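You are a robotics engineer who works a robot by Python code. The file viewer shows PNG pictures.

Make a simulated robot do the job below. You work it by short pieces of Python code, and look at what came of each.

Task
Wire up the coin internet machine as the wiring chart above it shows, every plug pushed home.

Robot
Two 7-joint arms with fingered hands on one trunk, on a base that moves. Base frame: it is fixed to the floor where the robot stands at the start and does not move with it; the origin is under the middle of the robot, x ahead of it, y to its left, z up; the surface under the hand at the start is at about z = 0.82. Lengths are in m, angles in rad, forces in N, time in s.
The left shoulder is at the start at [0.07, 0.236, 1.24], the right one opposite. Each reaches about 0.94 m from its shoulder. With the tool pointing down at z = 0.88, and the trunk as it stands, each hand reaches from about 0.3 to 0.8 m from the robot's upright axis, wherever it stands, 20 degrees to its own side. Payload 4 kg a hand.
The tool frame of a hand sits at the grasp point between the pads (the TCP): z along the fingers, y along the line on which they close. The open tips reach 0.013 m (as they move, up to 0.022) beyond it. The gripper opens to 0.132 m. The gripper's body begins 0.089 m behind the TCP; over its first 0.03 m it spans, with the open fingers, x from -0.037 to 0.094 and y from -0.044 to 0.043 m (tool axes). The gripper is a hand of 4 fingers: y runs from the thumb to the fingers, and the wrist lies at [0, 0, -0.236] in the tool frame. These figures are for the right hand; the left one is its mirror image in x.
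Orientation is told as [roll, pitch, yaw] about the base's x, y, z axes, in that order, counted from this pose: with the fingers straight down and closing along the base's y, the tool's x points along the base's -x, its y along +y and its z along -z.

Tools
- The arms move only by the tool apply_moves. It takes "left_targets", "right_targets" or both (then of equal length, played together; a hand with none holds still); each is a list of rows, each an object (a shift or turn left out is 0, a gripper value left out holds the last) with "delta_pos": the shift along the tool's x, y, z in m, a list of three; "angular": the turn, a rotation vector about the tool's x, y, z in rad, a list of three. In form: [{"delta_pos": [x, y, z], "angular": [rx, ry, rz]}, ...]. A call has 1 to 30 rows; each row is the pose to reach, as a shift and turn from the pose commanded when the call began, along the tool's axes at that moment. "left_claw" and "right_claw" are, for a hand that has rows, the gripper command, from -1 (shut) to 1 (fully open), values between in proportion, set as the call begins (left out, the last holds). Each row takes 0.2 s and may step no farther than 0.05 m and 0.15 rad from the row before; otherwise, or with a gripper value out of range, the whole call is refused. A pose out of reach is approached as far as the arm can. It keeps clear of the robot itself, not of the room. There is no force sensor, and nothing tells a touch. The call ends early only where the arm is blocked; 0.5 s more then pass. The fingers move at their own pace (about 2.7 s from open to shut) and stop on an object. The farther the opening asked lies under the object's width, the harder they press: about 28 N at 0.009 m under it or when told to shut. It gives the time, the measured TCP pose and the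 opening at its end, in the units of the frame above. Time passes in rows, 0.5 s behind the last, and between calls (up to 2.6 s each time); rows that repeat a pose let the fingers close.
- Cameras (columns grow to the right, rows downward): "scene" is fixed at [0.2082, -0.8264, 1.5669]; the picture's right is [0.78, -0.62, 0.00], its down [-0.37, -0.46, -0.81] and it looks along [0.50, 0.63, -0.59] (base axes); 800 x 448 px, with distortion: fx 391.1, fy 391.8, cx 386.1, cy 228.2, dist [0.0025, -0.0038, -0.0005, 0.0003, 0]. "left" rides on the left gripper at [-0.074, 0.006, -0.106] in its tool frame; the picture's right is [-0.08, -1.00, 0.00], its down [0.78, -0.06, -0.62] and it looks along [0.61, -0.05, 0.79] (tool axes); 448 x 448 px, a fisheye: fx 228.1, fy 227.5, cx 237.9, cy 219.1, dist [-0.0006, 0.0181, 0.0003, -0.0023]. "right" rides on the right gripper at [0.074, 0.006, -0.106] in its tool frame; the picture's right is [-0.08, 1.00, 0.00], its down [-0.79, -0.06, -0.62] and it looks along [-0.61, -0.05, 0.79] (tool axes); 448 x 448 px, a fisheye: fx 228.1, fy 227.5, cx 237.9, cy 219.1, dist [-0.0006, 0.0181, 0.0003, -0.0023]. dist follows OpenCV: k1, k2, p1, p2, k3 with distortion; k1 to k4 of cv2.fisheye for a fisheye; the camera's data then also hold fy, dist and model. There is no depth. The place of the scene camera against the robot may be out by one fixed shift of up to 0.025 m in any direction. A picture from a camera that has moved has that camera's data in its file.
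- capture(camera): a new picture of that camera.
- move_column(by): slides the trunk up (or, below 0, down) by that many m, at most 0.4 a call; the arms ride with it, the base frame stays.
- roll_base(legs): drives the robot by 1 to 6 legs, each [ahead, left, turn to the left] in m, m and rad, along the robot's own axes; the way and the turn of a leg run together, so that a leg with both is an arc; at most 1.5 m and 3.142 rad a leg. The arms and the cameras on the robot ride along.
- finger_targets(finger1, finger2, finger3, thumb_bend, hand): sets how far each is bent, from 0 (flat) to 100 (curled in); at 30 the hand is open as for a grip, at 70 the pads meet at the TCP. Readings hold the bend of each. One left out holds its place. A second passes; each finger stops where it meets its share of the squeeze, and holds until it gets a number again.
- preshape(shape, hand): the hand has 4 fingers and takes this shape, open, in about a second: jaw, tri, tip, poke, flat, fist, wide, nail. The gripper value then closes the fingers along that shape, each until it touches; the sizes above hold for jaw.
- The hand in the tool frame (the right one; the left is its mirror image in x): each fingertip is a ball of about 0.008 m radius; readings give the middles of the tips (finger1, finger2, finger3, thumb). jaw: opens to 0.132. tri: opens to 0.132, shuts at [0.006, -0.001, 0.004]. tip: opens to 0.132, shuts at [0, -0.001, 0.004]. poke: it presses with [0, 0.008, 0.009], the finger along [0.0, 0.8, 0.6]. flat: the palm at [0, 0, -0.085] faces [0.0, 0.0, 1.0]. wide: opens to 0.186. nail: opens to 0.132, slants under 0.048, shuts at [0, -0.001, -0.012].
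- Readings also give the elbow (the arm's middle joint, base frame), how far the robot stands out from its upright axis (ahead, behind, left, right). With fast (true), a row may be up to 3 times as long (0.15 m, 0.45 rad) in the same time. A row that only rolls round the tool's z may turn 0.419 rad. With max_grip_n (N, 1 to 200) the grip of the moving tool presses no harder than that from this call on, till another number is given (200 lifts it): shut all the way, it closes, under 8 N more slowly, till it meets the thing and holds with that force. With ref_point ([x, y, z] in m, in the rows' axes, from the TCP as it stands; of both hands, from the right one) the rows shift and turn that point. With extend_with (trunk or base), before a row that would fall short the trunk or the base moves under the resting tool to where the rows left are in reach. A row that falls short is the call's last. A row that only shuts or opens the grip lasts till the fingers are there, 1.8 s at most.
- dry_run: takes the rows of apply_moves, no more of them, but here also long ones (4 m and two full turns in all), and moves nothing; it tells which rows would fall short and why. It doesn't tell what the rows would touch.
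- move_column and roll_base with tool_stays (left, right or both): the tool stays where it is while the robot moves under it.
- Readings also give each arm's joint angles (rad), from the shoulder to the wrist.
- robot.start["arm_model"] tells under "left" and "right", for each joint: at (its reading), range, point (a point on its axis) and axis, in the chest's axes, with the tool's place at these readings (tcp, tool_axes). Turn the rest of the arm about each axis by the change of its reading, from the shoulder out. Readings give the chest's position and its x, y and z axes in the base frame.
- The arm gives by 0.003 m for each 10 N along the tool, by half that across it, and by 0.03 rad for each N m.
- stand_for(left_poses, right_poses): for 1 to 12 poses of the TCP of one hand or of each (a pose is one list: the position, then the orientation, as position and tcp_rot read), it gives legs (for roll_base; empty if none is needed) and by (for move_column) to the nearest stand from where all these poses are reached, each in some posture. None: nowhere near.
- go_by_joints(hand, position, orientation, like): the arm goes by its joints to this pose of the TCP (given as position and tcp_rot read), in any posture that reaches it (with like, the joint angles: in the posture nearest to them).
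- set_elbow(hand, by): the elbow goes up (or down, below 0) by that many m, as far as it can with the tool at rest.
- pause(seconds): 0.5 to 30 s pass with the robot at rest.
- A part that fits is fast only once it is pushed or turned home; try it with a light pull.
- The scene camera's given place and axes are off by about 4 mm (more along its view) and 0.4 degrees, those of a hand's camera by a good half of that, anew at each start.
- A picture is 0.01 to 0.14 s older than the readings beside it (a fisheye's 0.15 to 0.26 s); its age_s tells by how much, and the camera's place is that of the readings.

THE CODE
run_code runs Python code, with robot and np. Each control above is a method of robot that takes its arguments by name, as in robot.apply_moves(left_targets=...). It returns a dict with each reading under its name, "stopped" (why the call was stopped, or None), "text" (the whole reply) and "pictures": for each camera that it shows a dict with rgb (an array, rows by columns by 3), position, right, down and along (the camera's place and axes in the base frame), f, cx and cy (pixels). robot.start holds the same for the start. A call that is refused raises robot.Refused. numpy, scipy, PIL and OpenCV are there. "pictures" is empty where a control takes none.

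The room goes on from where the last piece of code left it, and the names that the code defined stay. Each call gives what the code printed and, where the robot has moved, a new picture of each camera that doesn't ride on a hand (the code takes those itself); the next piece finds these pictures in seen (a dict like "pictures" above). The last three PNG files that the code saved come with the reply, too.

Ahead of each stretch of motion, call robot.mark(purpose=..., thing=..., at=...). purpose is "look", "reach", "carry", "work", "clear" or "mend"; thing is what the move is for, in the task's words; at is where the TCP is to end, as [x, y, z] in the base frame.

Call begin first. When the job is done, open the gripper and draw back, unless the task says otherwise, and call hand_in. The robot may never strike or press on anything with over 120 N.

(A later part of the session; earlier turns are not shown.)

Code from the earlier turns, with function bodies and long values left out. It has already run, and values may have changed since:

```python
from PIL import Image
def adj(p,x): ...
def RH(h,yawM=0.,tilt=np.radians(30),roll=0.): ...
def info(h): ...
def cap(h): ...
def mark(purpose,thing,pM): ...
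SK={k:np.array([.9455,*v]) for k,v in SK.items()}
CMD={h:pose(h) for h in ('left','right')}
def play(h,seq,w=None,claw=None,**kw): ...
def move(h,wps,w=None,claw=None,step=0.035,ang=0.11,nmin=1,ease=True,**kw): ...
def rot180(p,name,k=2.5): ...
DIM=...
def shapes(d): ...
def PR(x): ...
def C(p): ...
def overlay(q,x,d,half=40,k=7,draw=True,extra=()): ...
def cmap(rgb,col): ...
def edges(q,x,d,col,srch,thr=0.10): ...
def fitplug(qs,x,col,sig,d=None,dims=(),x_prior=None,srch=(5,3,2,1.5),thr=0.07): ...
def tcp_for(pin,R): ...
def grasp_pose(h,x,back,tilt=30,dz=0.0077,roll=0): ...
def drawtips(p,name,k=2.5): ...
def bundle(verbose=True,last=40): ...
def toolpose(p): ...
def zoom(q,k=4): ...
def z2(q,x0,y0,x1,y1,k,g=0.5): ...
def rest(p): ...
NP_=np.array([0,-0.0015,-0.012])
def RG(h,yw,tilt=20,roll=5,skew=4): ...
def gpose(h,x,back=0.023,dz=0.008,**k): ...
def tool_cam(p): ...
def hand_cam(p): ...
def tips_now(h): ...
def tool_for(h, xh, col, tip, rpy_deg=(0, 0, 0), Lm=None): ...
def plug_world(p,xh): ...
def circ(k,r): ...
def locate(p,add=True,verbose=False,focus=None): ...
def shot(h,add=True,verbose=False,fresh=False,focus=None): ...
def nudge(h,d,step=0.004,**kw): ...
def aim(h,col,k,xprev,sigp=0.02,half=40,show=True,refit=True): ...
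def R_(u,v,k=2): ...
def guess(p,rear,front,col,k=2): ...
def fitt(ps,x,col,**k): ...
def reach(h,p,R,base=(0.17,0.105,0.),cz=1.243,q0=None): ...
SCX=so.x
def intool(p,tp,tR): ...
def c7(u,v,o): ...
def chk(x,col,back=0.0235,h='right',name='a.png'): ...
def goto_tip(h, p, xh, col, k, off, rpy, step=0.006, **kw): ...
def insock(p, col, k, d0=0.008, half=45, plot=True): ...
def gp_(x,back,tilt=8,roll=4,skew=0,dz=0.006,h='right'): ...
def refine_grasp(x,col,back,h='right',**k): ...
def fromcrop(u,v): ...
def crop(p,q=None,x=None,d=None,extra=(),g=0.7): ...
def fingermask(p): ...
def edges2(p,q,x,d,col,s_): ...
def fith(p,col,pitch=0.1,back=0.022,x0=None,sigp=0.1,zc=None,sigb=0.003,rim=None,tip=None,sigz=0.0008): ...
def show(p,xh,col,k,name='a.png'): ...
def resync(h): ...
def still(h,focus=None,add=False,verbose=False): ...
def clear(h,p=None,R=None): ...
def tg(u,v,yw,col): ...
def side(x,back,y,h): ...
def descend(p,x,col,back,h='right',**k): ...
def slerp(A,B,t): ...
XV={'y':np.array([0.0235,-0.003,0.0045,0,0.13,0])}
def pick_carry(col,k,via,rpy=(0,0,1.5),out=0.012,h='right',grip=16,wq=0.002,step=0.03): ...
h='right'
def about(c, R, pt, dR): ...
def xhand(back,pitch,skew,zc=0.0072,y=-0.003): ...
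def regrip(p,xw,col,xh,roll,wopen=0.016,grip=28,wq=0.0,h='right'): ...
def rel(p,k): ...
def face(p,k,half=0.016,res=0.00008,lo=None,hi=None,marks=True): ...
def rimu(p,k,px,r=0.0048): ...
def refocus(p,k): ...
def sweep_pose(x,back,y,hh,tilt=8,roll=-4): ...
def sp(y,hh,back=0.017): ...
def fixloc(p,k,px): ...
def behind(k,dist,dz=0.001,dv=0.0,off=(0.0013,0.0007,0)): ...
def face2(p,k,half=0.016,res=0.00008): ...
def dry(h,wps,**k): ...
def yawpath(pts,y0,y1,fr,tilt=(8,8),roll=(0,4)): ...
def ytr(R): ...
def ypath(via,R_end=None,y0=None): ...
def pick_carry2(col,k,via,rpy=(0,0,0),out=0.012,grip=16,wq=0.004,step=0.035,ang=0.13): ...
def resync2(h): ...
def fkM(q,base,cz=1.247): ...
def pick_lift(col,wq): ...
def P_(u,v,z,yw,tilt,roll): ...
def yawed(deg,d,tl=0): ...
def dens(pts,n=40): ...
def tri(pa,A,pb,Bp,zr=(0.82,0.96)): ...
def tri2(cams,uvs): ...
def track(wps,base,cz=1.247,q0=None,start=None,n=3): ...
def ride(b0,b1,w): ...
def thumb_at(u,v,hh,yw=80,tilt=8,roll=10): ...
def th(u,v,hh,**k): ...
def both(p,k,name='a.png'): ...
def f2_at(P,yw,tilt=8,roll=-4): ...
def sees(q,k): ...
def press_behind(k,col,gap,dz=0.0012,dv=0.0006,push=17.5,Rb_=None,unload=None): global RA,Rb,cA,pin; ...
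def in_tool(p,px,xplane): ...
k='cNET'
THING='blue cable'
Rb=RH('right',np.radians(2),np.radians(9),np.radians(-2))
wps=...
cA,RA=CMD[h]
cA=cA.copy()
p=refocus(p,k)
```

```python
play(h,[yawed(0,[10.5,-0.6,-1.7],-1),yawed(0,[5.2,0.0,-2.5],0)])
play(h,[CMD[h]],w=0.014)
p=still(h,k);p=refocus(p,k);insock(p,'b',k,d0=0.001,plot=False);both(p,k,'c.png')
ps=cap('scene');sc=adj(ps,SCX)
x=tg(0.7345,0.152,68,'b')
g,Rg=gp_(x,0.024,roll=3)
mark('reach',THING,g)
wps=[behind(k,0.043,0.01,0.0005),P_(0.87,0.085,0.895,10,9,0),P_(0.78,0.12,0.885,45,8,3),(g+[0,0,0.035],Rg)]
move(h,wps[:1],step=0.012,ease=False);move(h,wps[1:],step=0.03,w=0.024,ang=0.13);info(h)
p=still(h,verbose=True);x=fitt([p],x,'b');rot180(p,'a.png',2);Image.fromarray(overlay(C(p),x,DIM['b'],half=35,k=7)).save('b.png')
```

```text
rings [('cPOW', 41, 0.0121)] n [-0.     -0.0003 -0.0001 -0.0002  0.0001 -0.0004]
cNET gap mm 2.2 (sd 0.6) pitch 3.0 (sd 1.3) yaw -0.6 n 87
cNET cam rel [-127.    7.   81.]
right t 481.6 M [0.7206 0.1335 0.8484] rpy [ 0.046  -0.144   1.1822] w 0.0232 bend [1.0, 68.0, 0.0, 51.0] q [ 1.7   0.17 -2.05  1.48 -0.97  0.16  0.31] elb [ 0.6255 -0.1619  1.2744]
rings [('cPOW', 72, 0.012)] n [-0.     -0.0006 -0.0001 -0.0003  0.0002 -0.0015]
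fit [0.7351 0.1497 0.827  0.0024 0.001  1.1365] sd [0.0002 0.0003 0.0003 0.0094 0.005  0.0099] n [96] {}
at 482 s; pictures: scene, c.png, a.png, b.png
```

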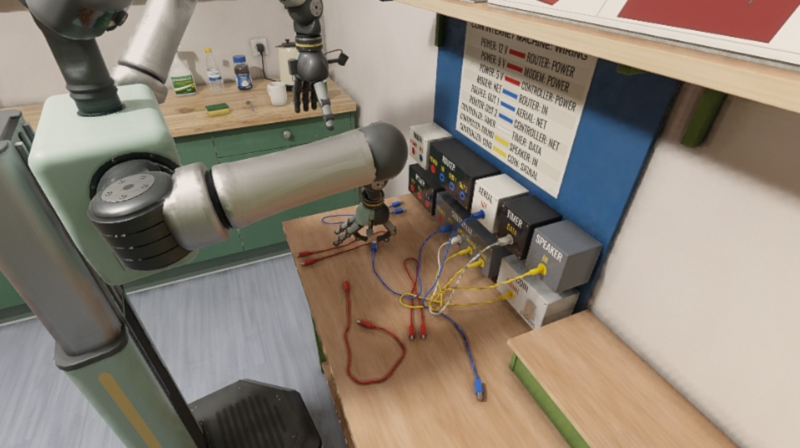

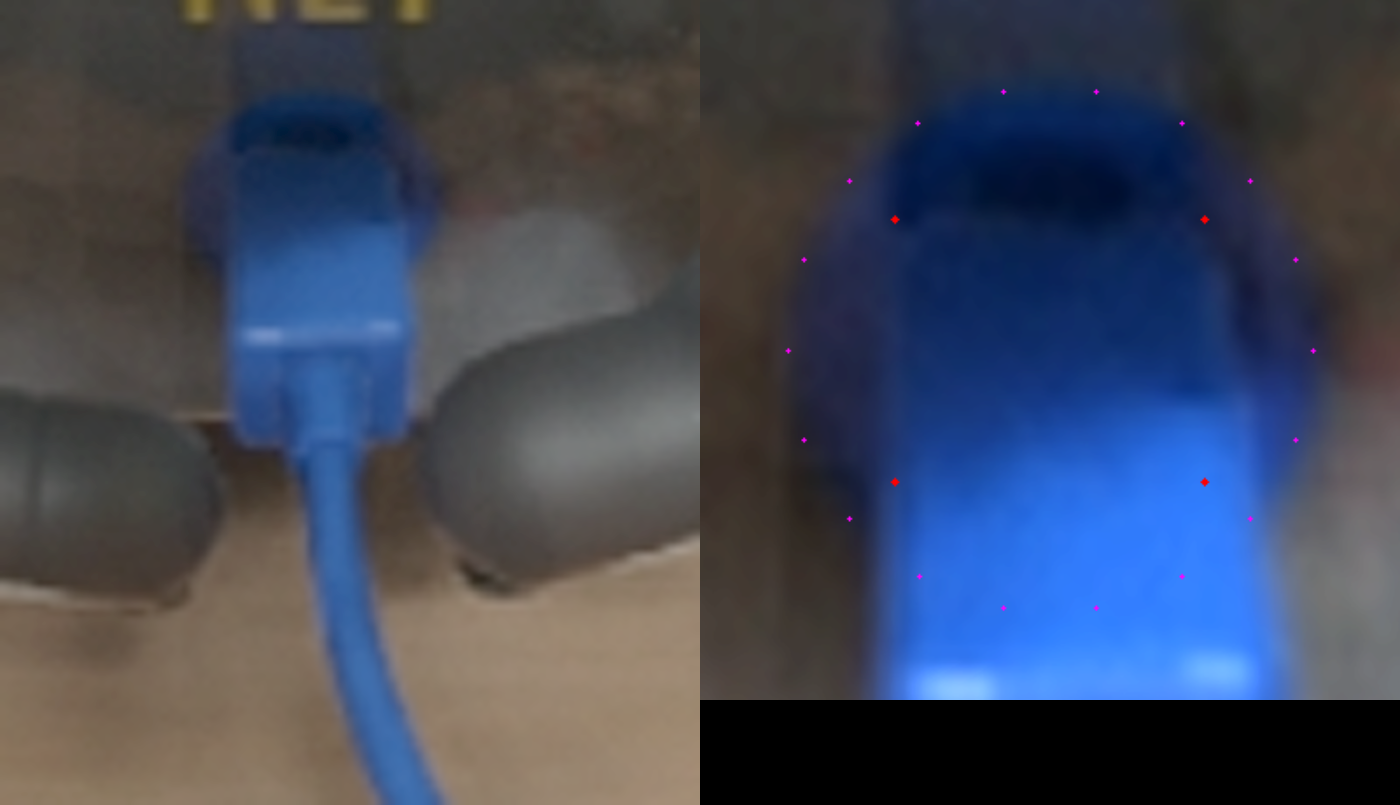

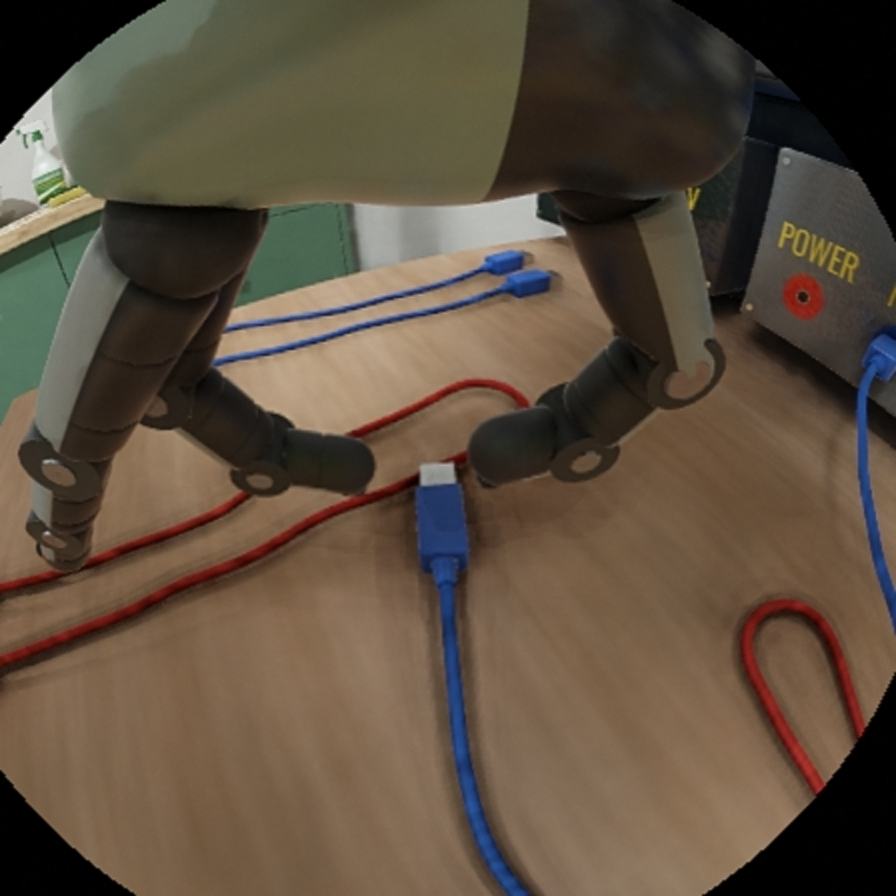

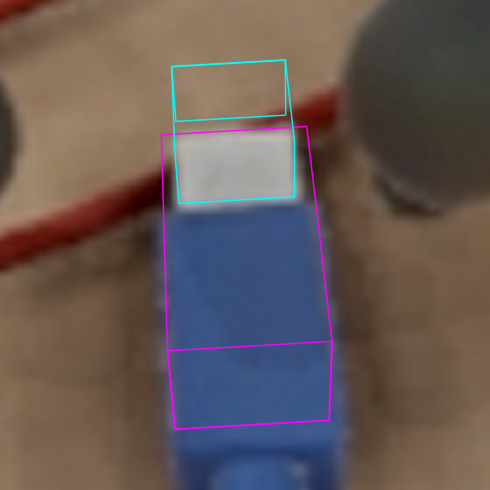

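```python
x=fitt([p],guess(p,(444,565),(440,490),'b'),'b');Image.fromarray(overlay(C(p),x,DIM['b'],half=35,k=7)).save('b.png')
p,x=descend(p,x,'b',0.0237,roll=3,dz=0.007)
k='OUT2'
pt,Rt=tool_for(h,XV['b'],'b',SK[k]-[0.012,0,0],(0,0,3))
via=[(0.745,0.10,0.89,55),(0.79,0.055,0.97,28),(0.85,0.032,1.0,8)]
dry(h,[(CMD[h][0]+[0,0,0.016],None)]+ypath(via,Rt)+[(pt,Rt),(pt+[0.03,0,0],Rt)])
```

```text
fit [ 0.731   0.1411  0.8268 -0.0016  0.0025  1.1465] sd [0.0002 0.0002 0.0003 0.0088 0.005  0.0061] n [124] {}
fit [ 0.731   0.1411  0.8268 -0.0017  0.0025  1.1466] sd [0.0002 0.0002 0.0003 0.0089 0.005  0.0061] n [124] {}
tool-cmd mm [-3.5  0.5 -1.5]
fit [0.7311 0.1412 0.8268 0.0016 0.0052 1.1394] sd [0.0002 0.0003 0.0002 0.0084 0.0048 0.0056] n [129] {}
tool-cmd mm [-2.1  0.8  1.7] tips h [0.0101, 0.0084, 0.0164, 0.0085] pinch-plug (plug axes) mm [ 0.7 -1.3  2.2]
15 every row is in reach
right fingertips at the last pose, as now bent (base frame): [[0.893, -0.115, 1.013], [0.897, -0.2, 1.011], [0.937, -0.125, 1.021], [0.888, -0.24, 1.01]]
at 484 s; pictures: scene, b.png, a.png
```

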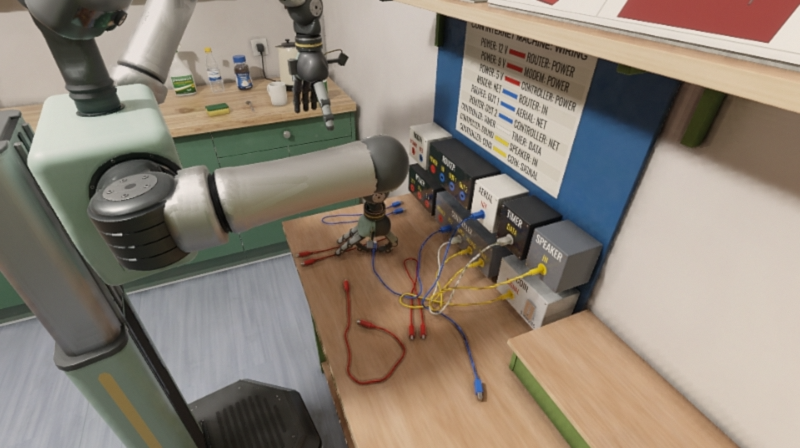

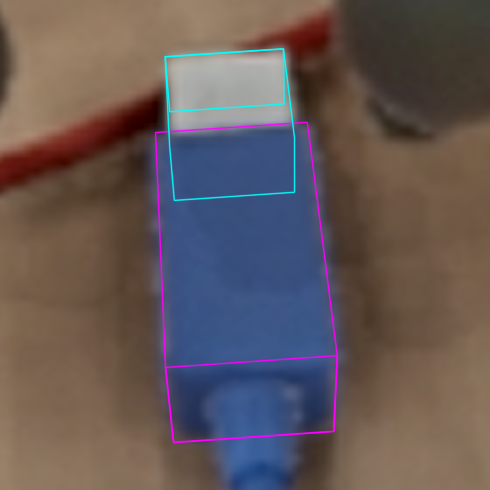

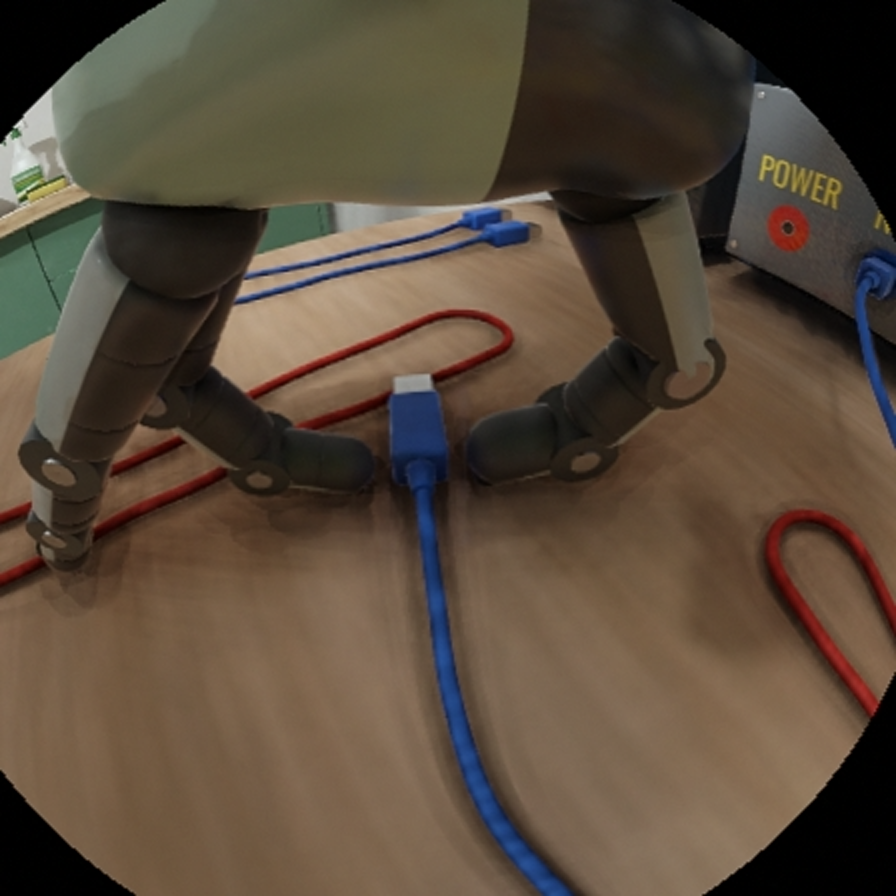

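```python
XV['b']=np.r_[0.0235,-0.0024,0.0047,np.radians([-3,9,0.3])]
p=pick_carry2('b',k,via,rpy=(0,0,3),step=0.03,ang=0.12)
xh=fith(p,'b',pitch=0.15,back=0.0235,x0=XV['b']);e=show(p,xh,'b',k);print(clear(h))
```

```text
shut 0.0155
lifted 0.0114
right t 489.2 M [0.8889 0.0277 0.9973] rpy [ 0.053  -0.165   0.0382] w 0.0102 bend [27.0, 73.0, 26.0, 55.0] q [ 1.88  0.21 -2.02  1.06 -1.23  0.34  0.99] elb [ 0.6149 -0.1783  1.3365]
rings [('rPOW', 51, 0.0124), ('9V', 46, 0.0119), ('cPOW', 63, 0.012)] n [ 0.0007 -0.0008 -0.     -0.0001 -0.0013 -0.0018]
in hand [ 0.0237 -0.0023  0.006 ] deg [-3.5  8.6  0.1] sd deg [1.1 0.9 0.6] back 0.0237 z at pinch 0.0095 (0.0081) n 78
tip-socket mm [-16.2  -2.8   0.4] plug deg [-0.6 -1.   2.6] tool-cmd mm [-3.1 -2.1 -1.3]
[64.9 42.1 19.8 41. ]
at 490 s; pictures: scene, b.png, a.png
```

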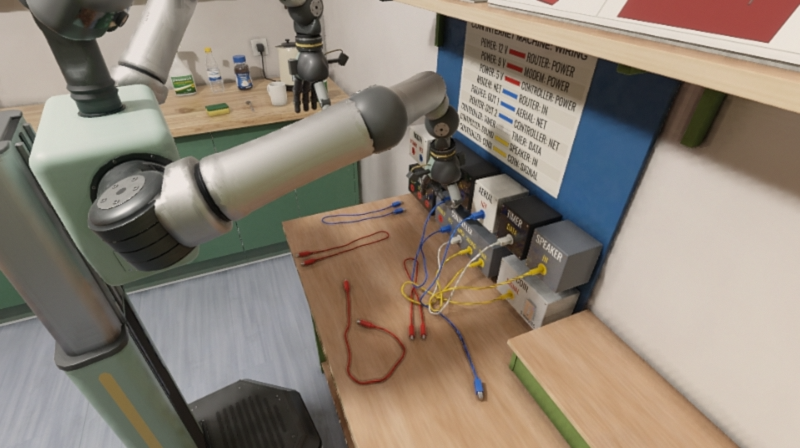

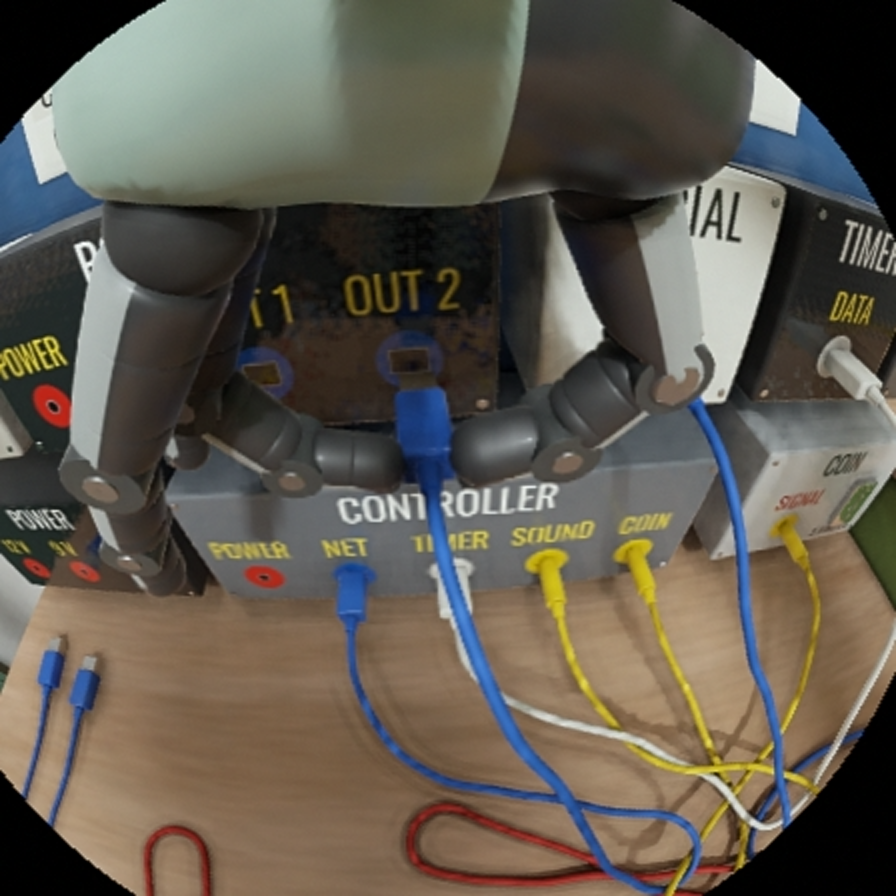

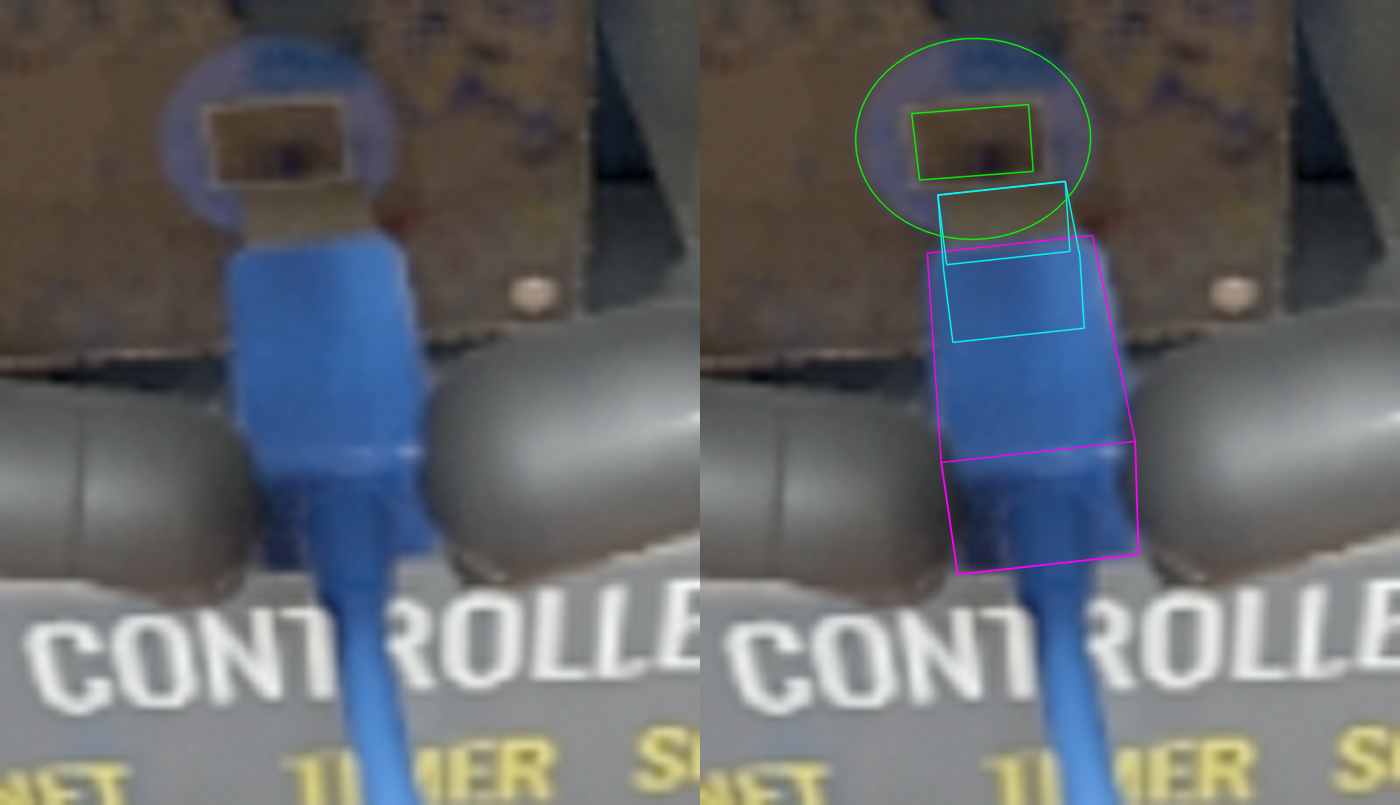

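```python
fixloc(p,k,(278,143));xh[1]-=0.0003;e=show(p,xh,'b',k)
mark('work',THING,SK[k]-[0.024,0,0.008])
goto_tip(h,p,xh,'b',k,[-0.0025,0,0.0002],(0,0,2.5))
p=still(h,k,verbose=True);xh2=fith(p,'b',pitch=xh[4],back=0.0237,x0=xh);e=show(p,xh,'b',k);print(clear(h,*toolpose(p)))
```

```text
tip-socket mm [-16.2  -2.6   0.5] plug deg [-0.6 -1.   2.6] tool-cmd mm [-3.1 -1.6 -1.2]
rings [('rPOW', 53, 0.0123), ('OUT2', 36, 0.0121), ('cPOW', 56, 0.012)] n [ 0.0007  0.0006  0.0006  0.0004 -0.001   0.0003]
in hand [ 0.0247 -0.0017  0.0051] deg [-1.   7.2  2.9] sd deg [0.8 1.  0.4] back 0.0249 z at pinch 0.0083 (0.0081) n 79
tip-socket mm [-2.   2.   1.1] plug deg [0.2 0.4 2.7] tool-cmd mm [-2.6  0.3 -0. ]
[53.9 31.1  8.8 30. ]
at 491 s; pictures: scene, a.png
```

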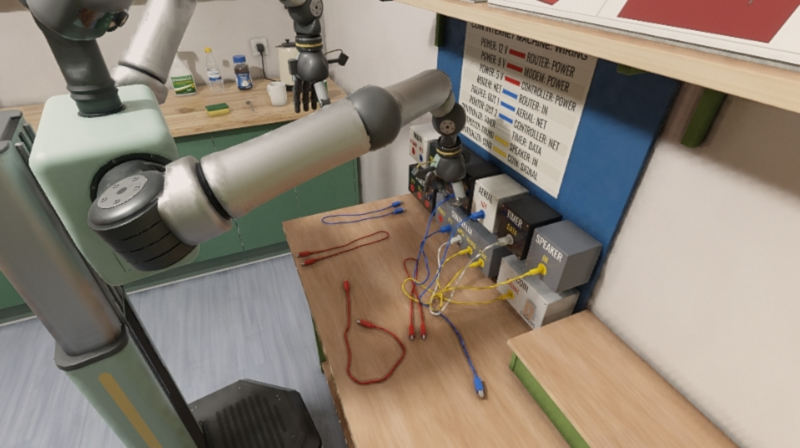

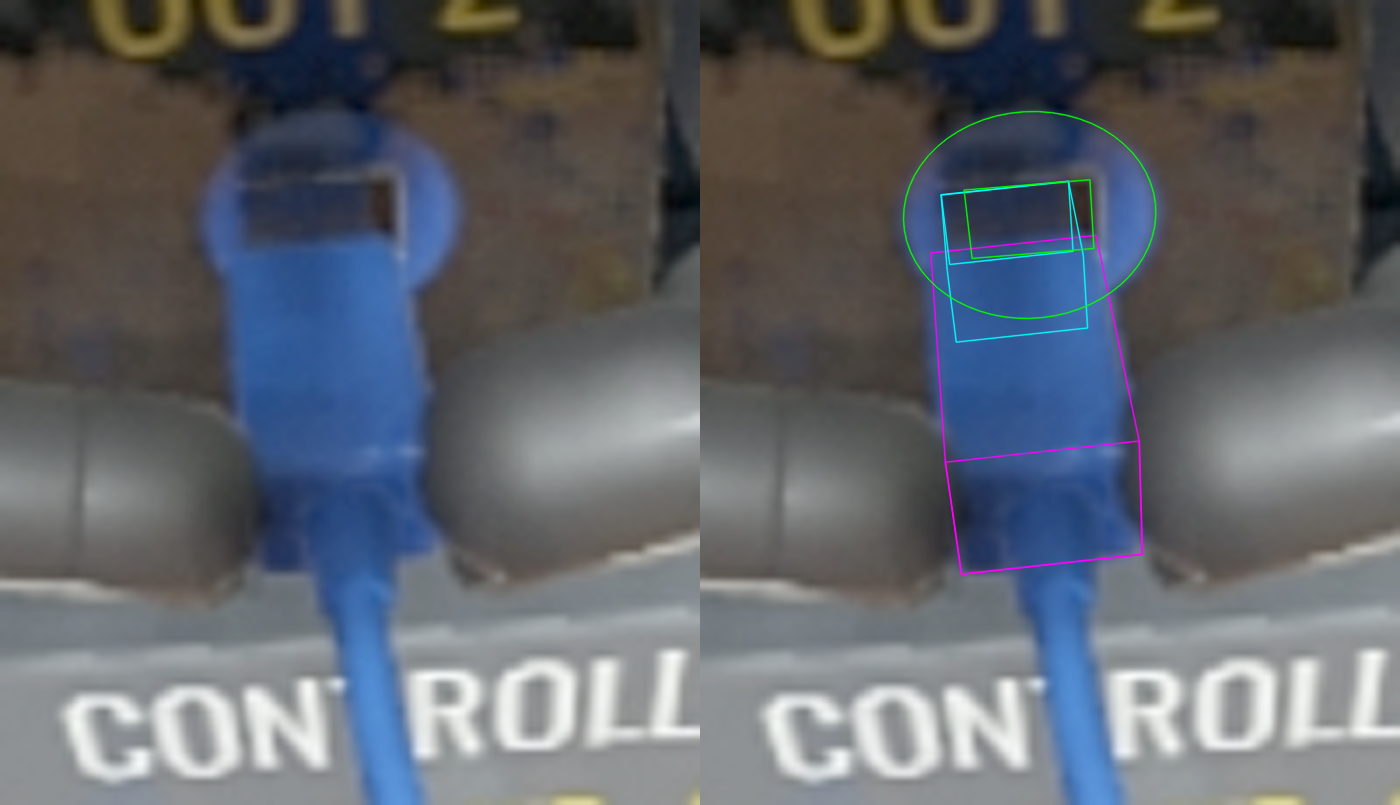

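```python
cA,RA=CMD[h];cA=cA.copy();pin=cA+RA@NP_
play(h,[yawed(0,[0.3,-2.1,-1.1])])
p=still(h,k,verbose=True);e=show(p,xh,'b',k)
```

```text
rings [('rPOW', 56, 0.0123), ('OUT2', 36, 0.0121), ('cPOW', 56, 0.0119)] n [ 0.0004  0.0004  0.001  -0.0006 -0.001   0.0007]
tip-socket mm [-2.3 -0.8  0.3] plug deg [0.2 0.3 2.7] tool-cmd mm [-3.2 -0.4  0.2]
at 493 s; pictures: scene, a.png
```

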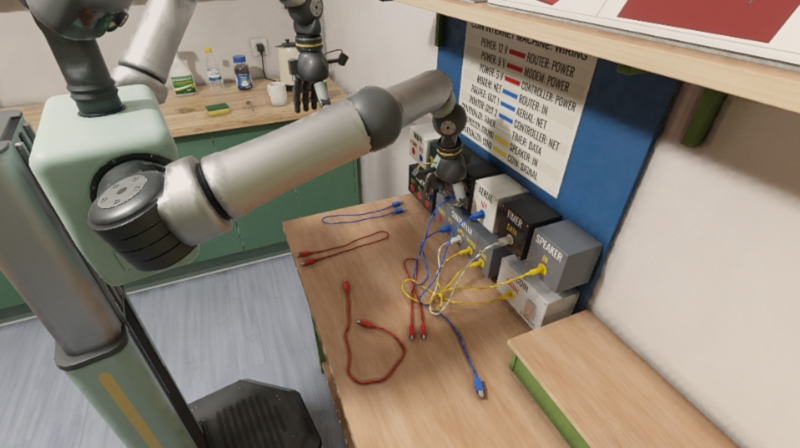

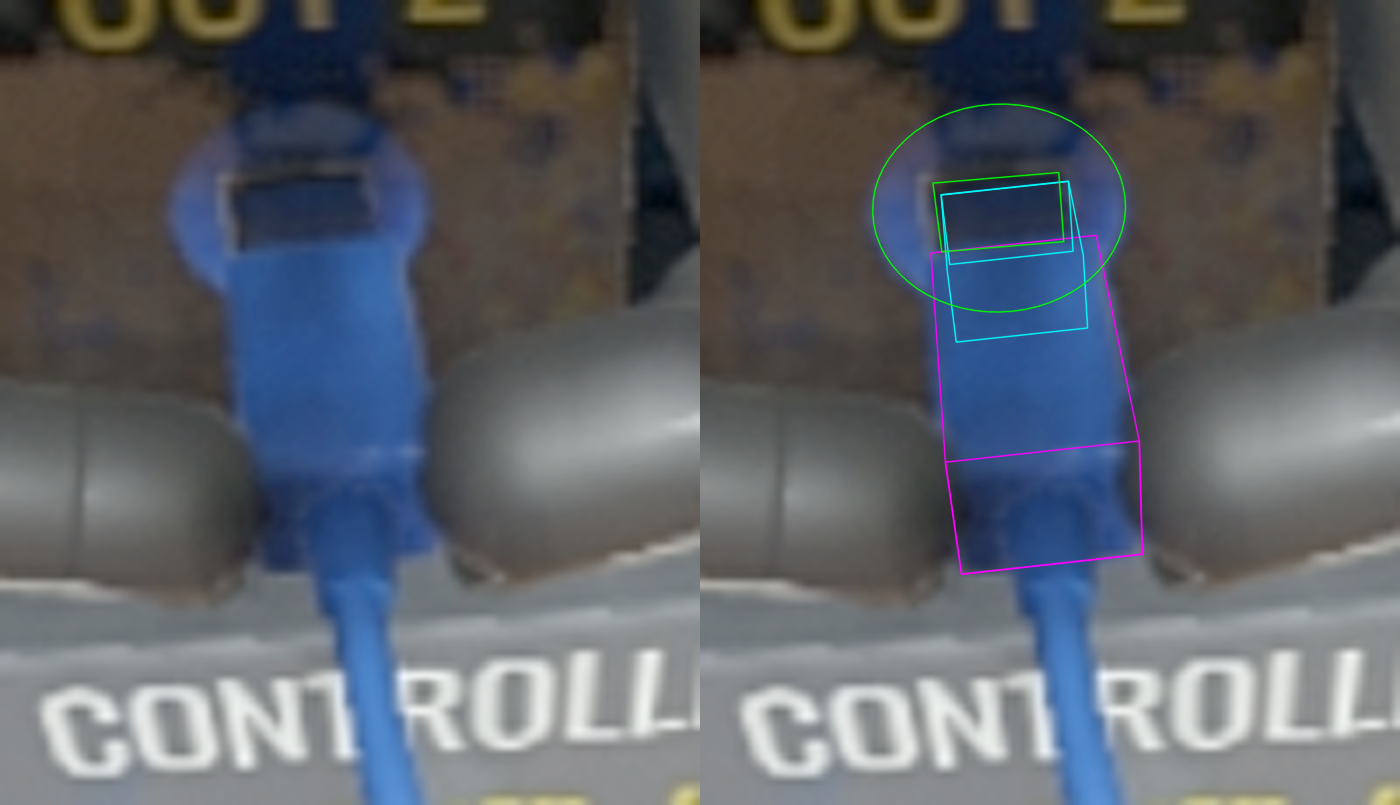

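```python
cA,RA=CMD[h];cA=cA.copy();pin=cA+RA@NP_
play(h,[yawed(0,[1,0.6,-0.2]),yawed(0,[3.5,0.6,-0.2]),yawed(0,[6,0.6,-0.2])])
play(h,[yawed(0,[8,0.7,-0.2],-0.3),yawed(0,[10,0.9,-0.2],-0.6),yawed(0,[12,0.9,-0.2],-1)],w=0.0,max_grip_n=24)
p=still(h,k,verbose=True);print(rel(p,k),clear(h,*toolpose(p)),((toolpose(p)[0]-CMD[h][0])*1000).round(1))
xw=insock(p,'b',k,d0=0.005)
```

```text
rings [('rPOW', 69, 0.0123), ('OUT2', 55, 0.0121), ('5V', 48, 0.0121), ('cPOW', 54, 0.012)] n [ 0.0003 -0.0004  0.0003  0.     -0.0009 -0.0007]
[-29.8  -0.2   2.3] [46.4 22.  -0.1 21.6] [-6.3 -0.  -0.3]
OUT2 gap mm 6.2 (sd 0.5) pitch 0.2 (sd 1.0) yaw 1.5 n 80
at 496 s; pictures: scene, a.png
```

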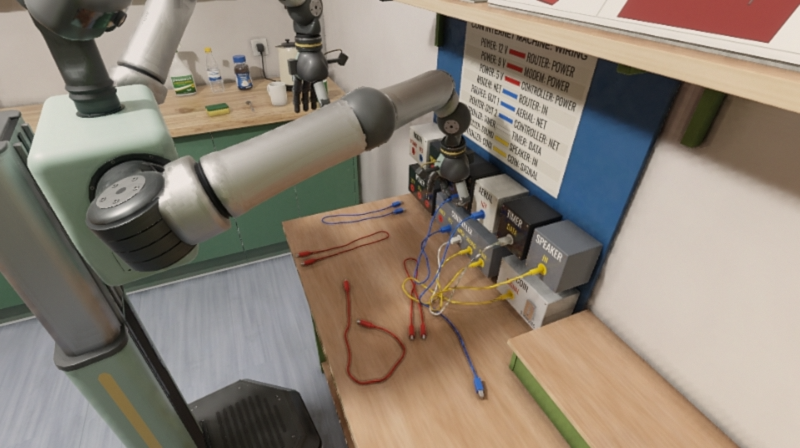

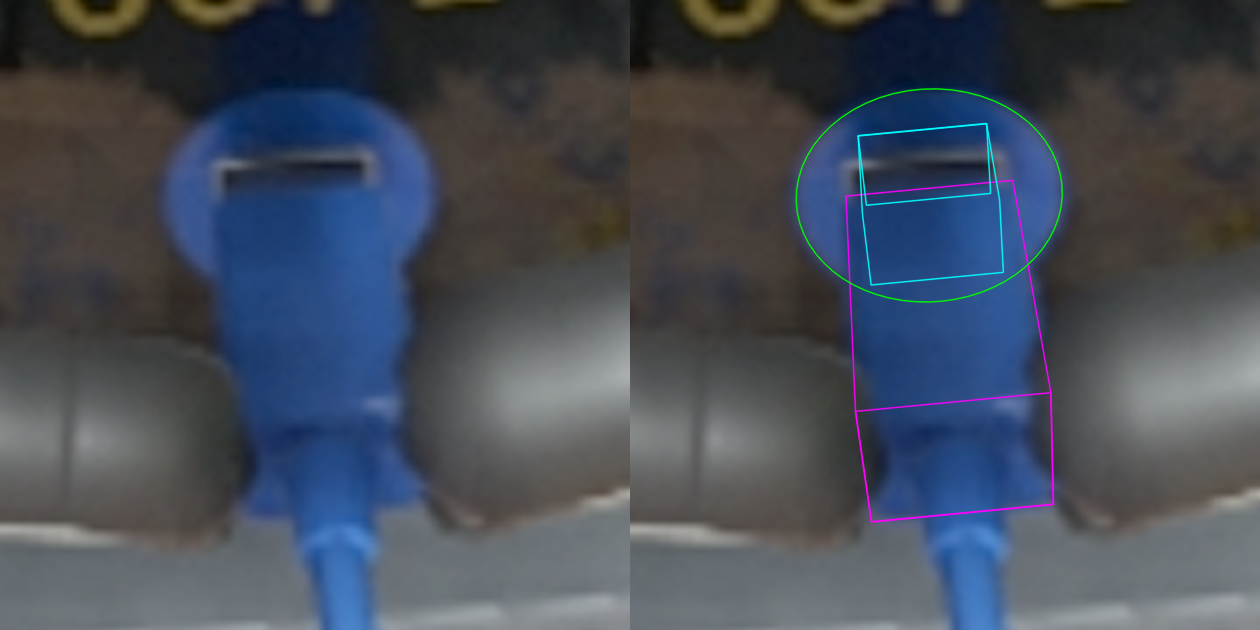

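```python
def press_behind(k,col,gap,off,dz=0.0012,dv=0.0004,lag=10.,yw=3,roll=0):
    global Rb,cA,RA,pin,PUSH
    Rb=RH('right',np.radians(yw),np.radians(9),np.radians(roll))
    d0=DIM[col]['L']+gap+0.009
    move(h,[behind(k,d0,dz,dv,off=np.array(off)/1000)],step=0.006,ang=0.05)
    cA,RA=CMD[h];cA=cA.copy();pin=cA+RA@NP_
    play(h,[CMD[h]],w=0.0,max_grip_n=28)
    PUSH=push=d0*1000-33.4+lag
    play(h,[yawed(0,[3,0.2,0]),yawed(0,[0.42*push,0.5,0],-0.5),yawed(0,[0.66*push,-0.4,0],-1),yawed(0,[0.85*push,0.4,0.1],-1.5),yawed(0,[push,-0.3,0.1],-2)])
    p=still(h,k,verbose=True);print(rel(p,k),clear(h,*toolpose(p)),((toolpose(p)[0]-CMD[h][0])*1000).round(1))
    insock(p,col,k,d0=0.001,plot=False);both(p,k);return p
play(h,[yawed(2.5,[13.5,0.9,-0.2],-1),yawed(2.5,[15,0.9,-0.2],-1.3),yawed(2,[10,0.9,-0.2],-0.3)]);play(h,[CMD[h]],w=0.018)
p=press_behind(k,'b',0.0055,(-2.8,0,0))
```

```text
rings [('rPOW', 68, 0.0123), ('OUT2', 54, 0.0121), ('5V', 51, 0.0121), ('cPOW', 53, 0.0119)] n [ 0.0002  0.0005 -0.0006  0.0003  0.0006  0.0004]
[-33.8   1.9   2.7] [53.7 26.1  6.5 24.9] [-13.1   1.8   1.4]
OUT2 gap mm 2.1 (sd 0.5) pitch -1.3 (sd 2.2) yaw -0.6 n 71
OUT2 cam rel [-120.    5.   86.]
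at 503 s; pictures: scene, a.png
```

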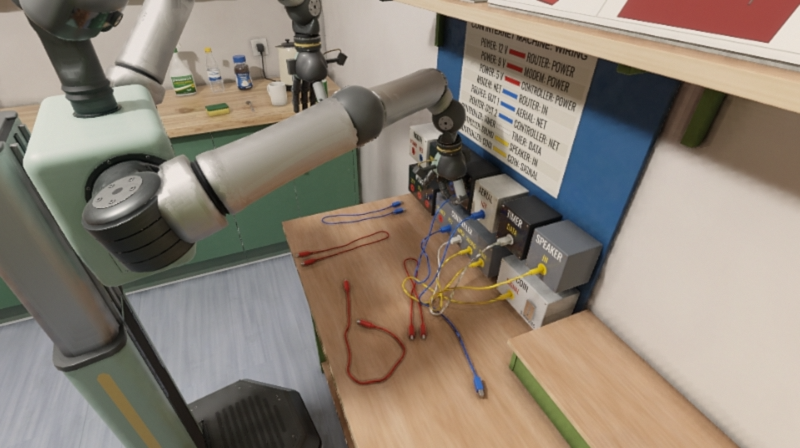

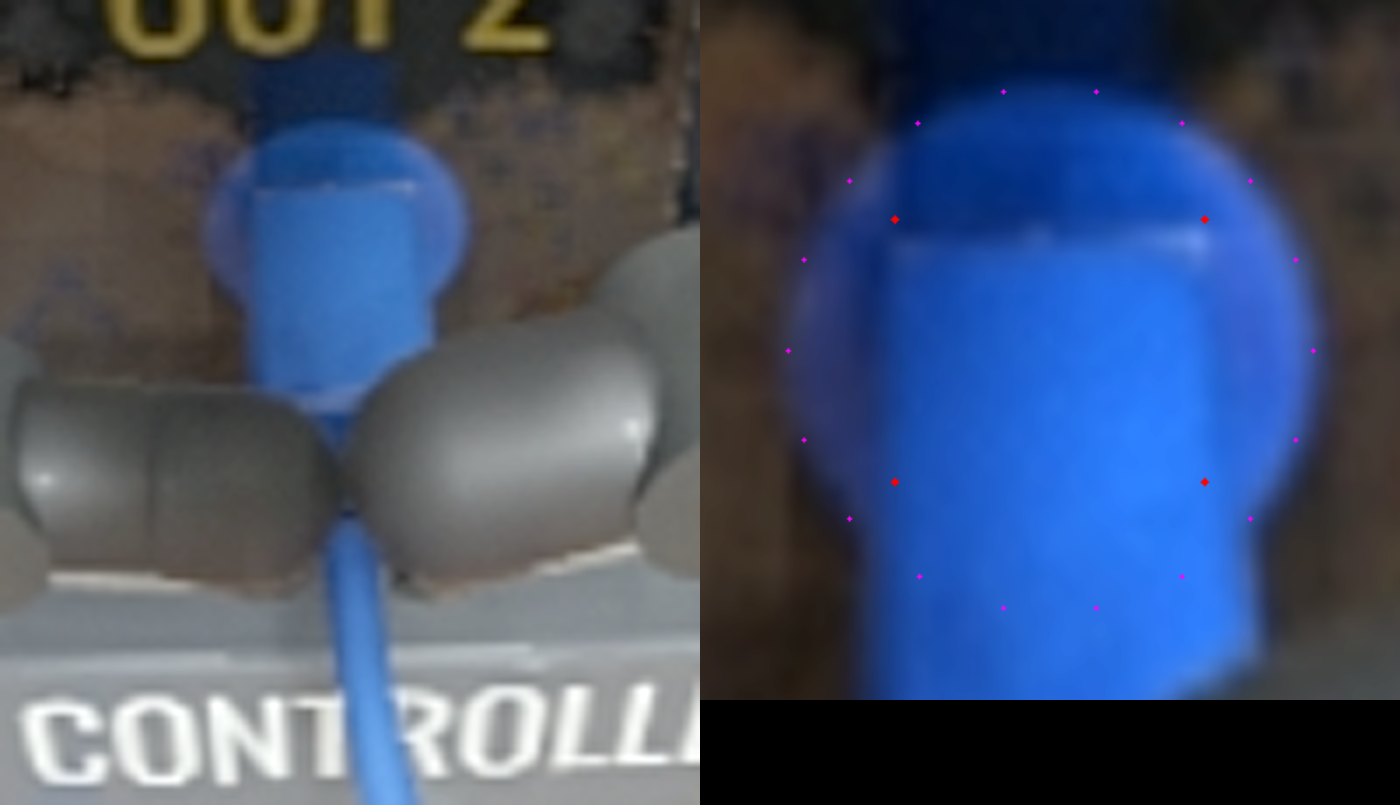

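```python
play(h,[yawed(0,[PUSH-5,-0.6,1.6],-1),yawed(0,[PUSH-2,-1.4,2.2],-1.6),yawed(0,[PUSH,-1.6,2.0],-2)])
p=still(h,k,verbose=True);r1=rel(p,k);o1=(toolpose(p)[0]-CMD[h][0])*1000;print(r1,o1.round(1));insock(p,'b',k,d0=0.001,plot=False);both(p,k)
```

```text
rings [('rPOW', 67, 0.0123), ('OUT2', 54, 0.0121), ('5V', 55, 0.0119), ('cPOW', 58, 0.0119)] n [0.0003 0.     0.0002 0.0001 0.     0.0002]
[-33.9   1.2   3.8] [-13.3   2.4   0.6]
OUT2 gap mm 1.7 (sd 0.6) pitch -1.3 (sd 2.2) yaw -1.8 n 43
OUT2 cam rel [-120.    3.   88.]
at 504 s; pictures: scene, a.png
```

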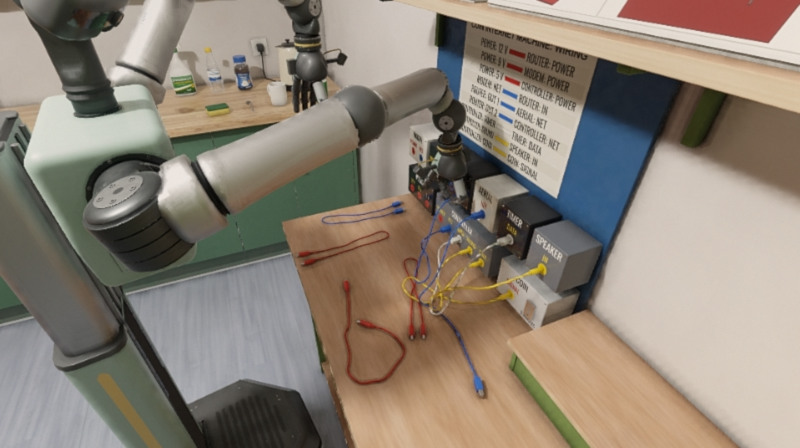

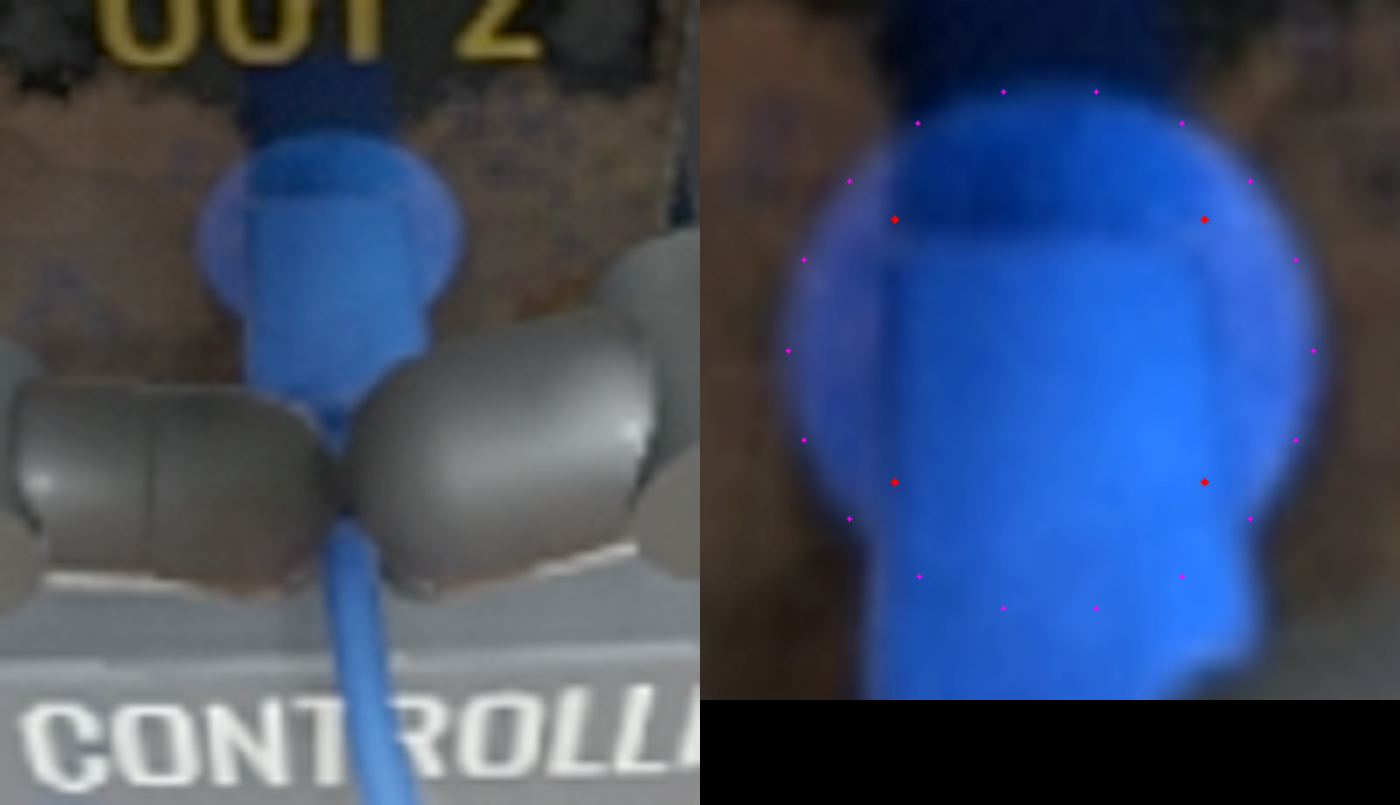

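```python
def release(k,col,dv,dz,du=None,w=0.014):
    a=(CMD[h][0]+CMD[h][1]@NP_-pin)*1000;b=np.array([PUSH-10.3 if du is None else du,dv,dz])
    play(h,[yawed(0,(a+b)/2,-1),yawed(0,b,0)]);play(h,[CMD[h]],w=w)
    p=still(h,k,verbose=True);print(rel(p,k),((toolpose(p)[0]-CMD[h][0])*1000).round(1));insock(p,col,k,d0=0.001,plot=False);both(p,k);return p
p=release(k,'b',0.2,2.4)
```

```text
rings [('OUT2', 49, 0.0122), ('5V', 53, 0.0122), ('cPOW', 58, 0.0119)] n [ 0.0002 -0.0003 -0.0001 -0.0008 -0.0004 -0.0006]
[-35.3   0.6   4.3] [-4.3  0.   0.7]
OUT2 gap mm 2.2 (sd 0.5) pitch 1.6 (sd 0.8) yaw -1.8 n 102
OUT2 cam rel [-124.    3.   85.]
at 507 s; pictures: scene, a.png
```

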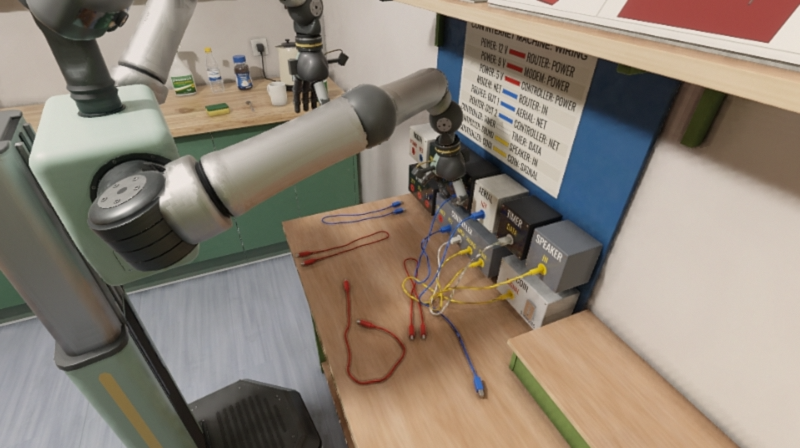

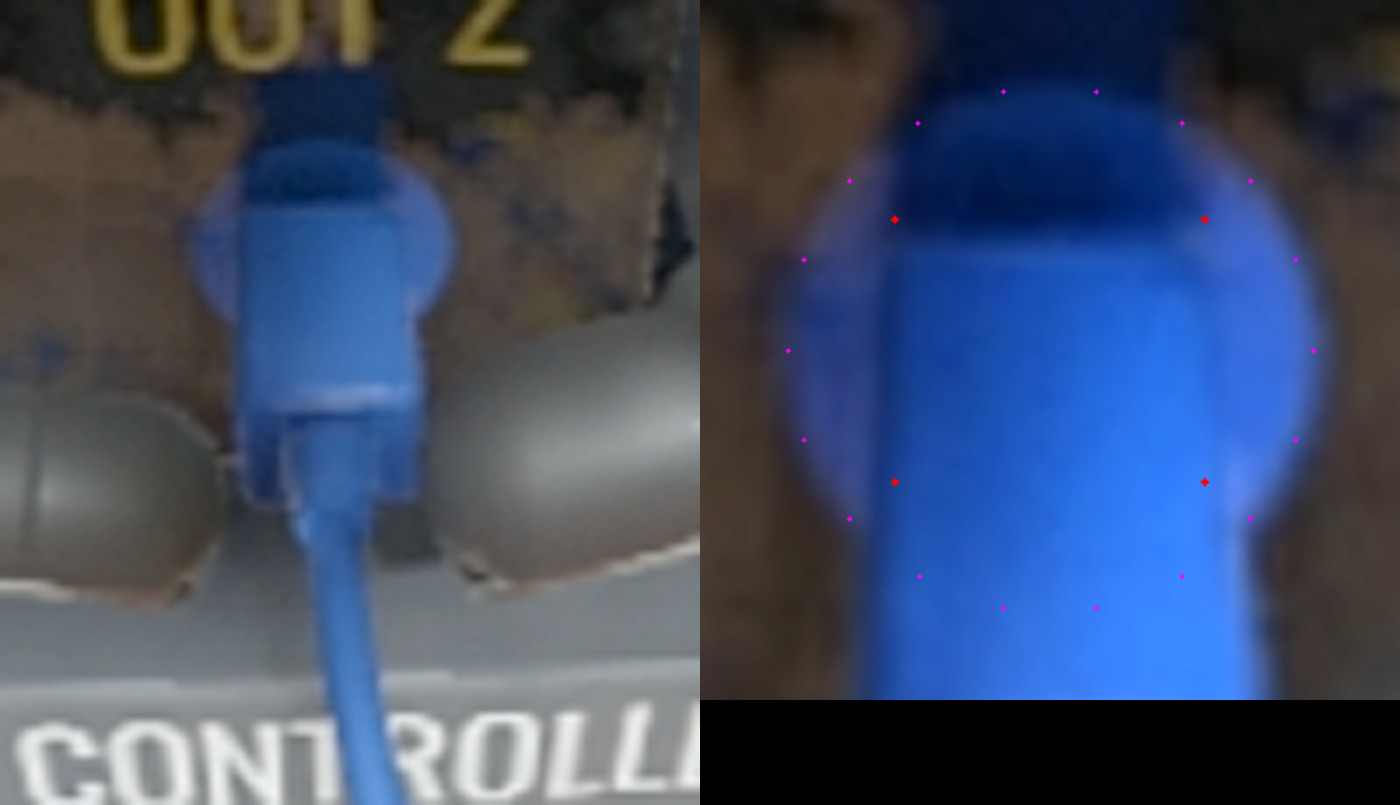

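```python
cA,RA=CMD[h];cA=cA.copy();pin=cA+RA@NP_
play(h,[yawed(0,[-2,-0.2,-3.6])]);play(h,[CMD[h]],w=0.0,max_grip_n=28)
PUSH=12.5
play(h,[yawed(0,[2,-0.3,-3.6]),yawed(0,[6,-0.8,-3.6],-0.7),yawed(0,[9.5,-1.6,-3.5],-1.4),yawed(0,[PUSH,-2.0,-3.4],-2)])
p=still(h,k,verbose=True);r1=rel(p,k);o1=(toolpose(p)[0]-CMD[h][0])*1000;print(r1,o1.round(1));insock(p,'b',k,d0=0.001,plot=False);both(p,k,'b.png')
p=release(k,'b',-0.3,-3.6,du=3.5)
```

```text
rings [('rPOW', 57, 0.0124), ('OUT2', 41, 0.0122), ('cPOW', 54, 0.012)] n [ 0.0014  0.0001 -0.0005 -0.0008 -0.0001 -0.0009]
[-32.6   0.7  -1.7] [-14.1   2.1  -1.9]
OUT2 gap mm 0.1 (sd 0.5) pitch -1.0 (sd 1.0) yaw -0.7 n 83
OUT2 cam rel [-119.    3.   82.]
rings [('OUT2', 35, 0.0121), ('9V', 40, 0.0122), ('5V', 56, 0.0123), ('cPOW', 56, 0.0119)] n [ 0.0006 -0.0002 -0.0001 -0.0006 -0.0012 -0.0013]
[-31.3   0.5   0.1] [-3.8  0.3  0.1]
OUT2 gap mm 1.6 (sd 0.5) pitch 2.0 (sd 0.8) yaw -1.1 n 98
OUT2 cam rel [-121.    2.   80.]
at 513 s; pictures: scene, b.png, a.png
```

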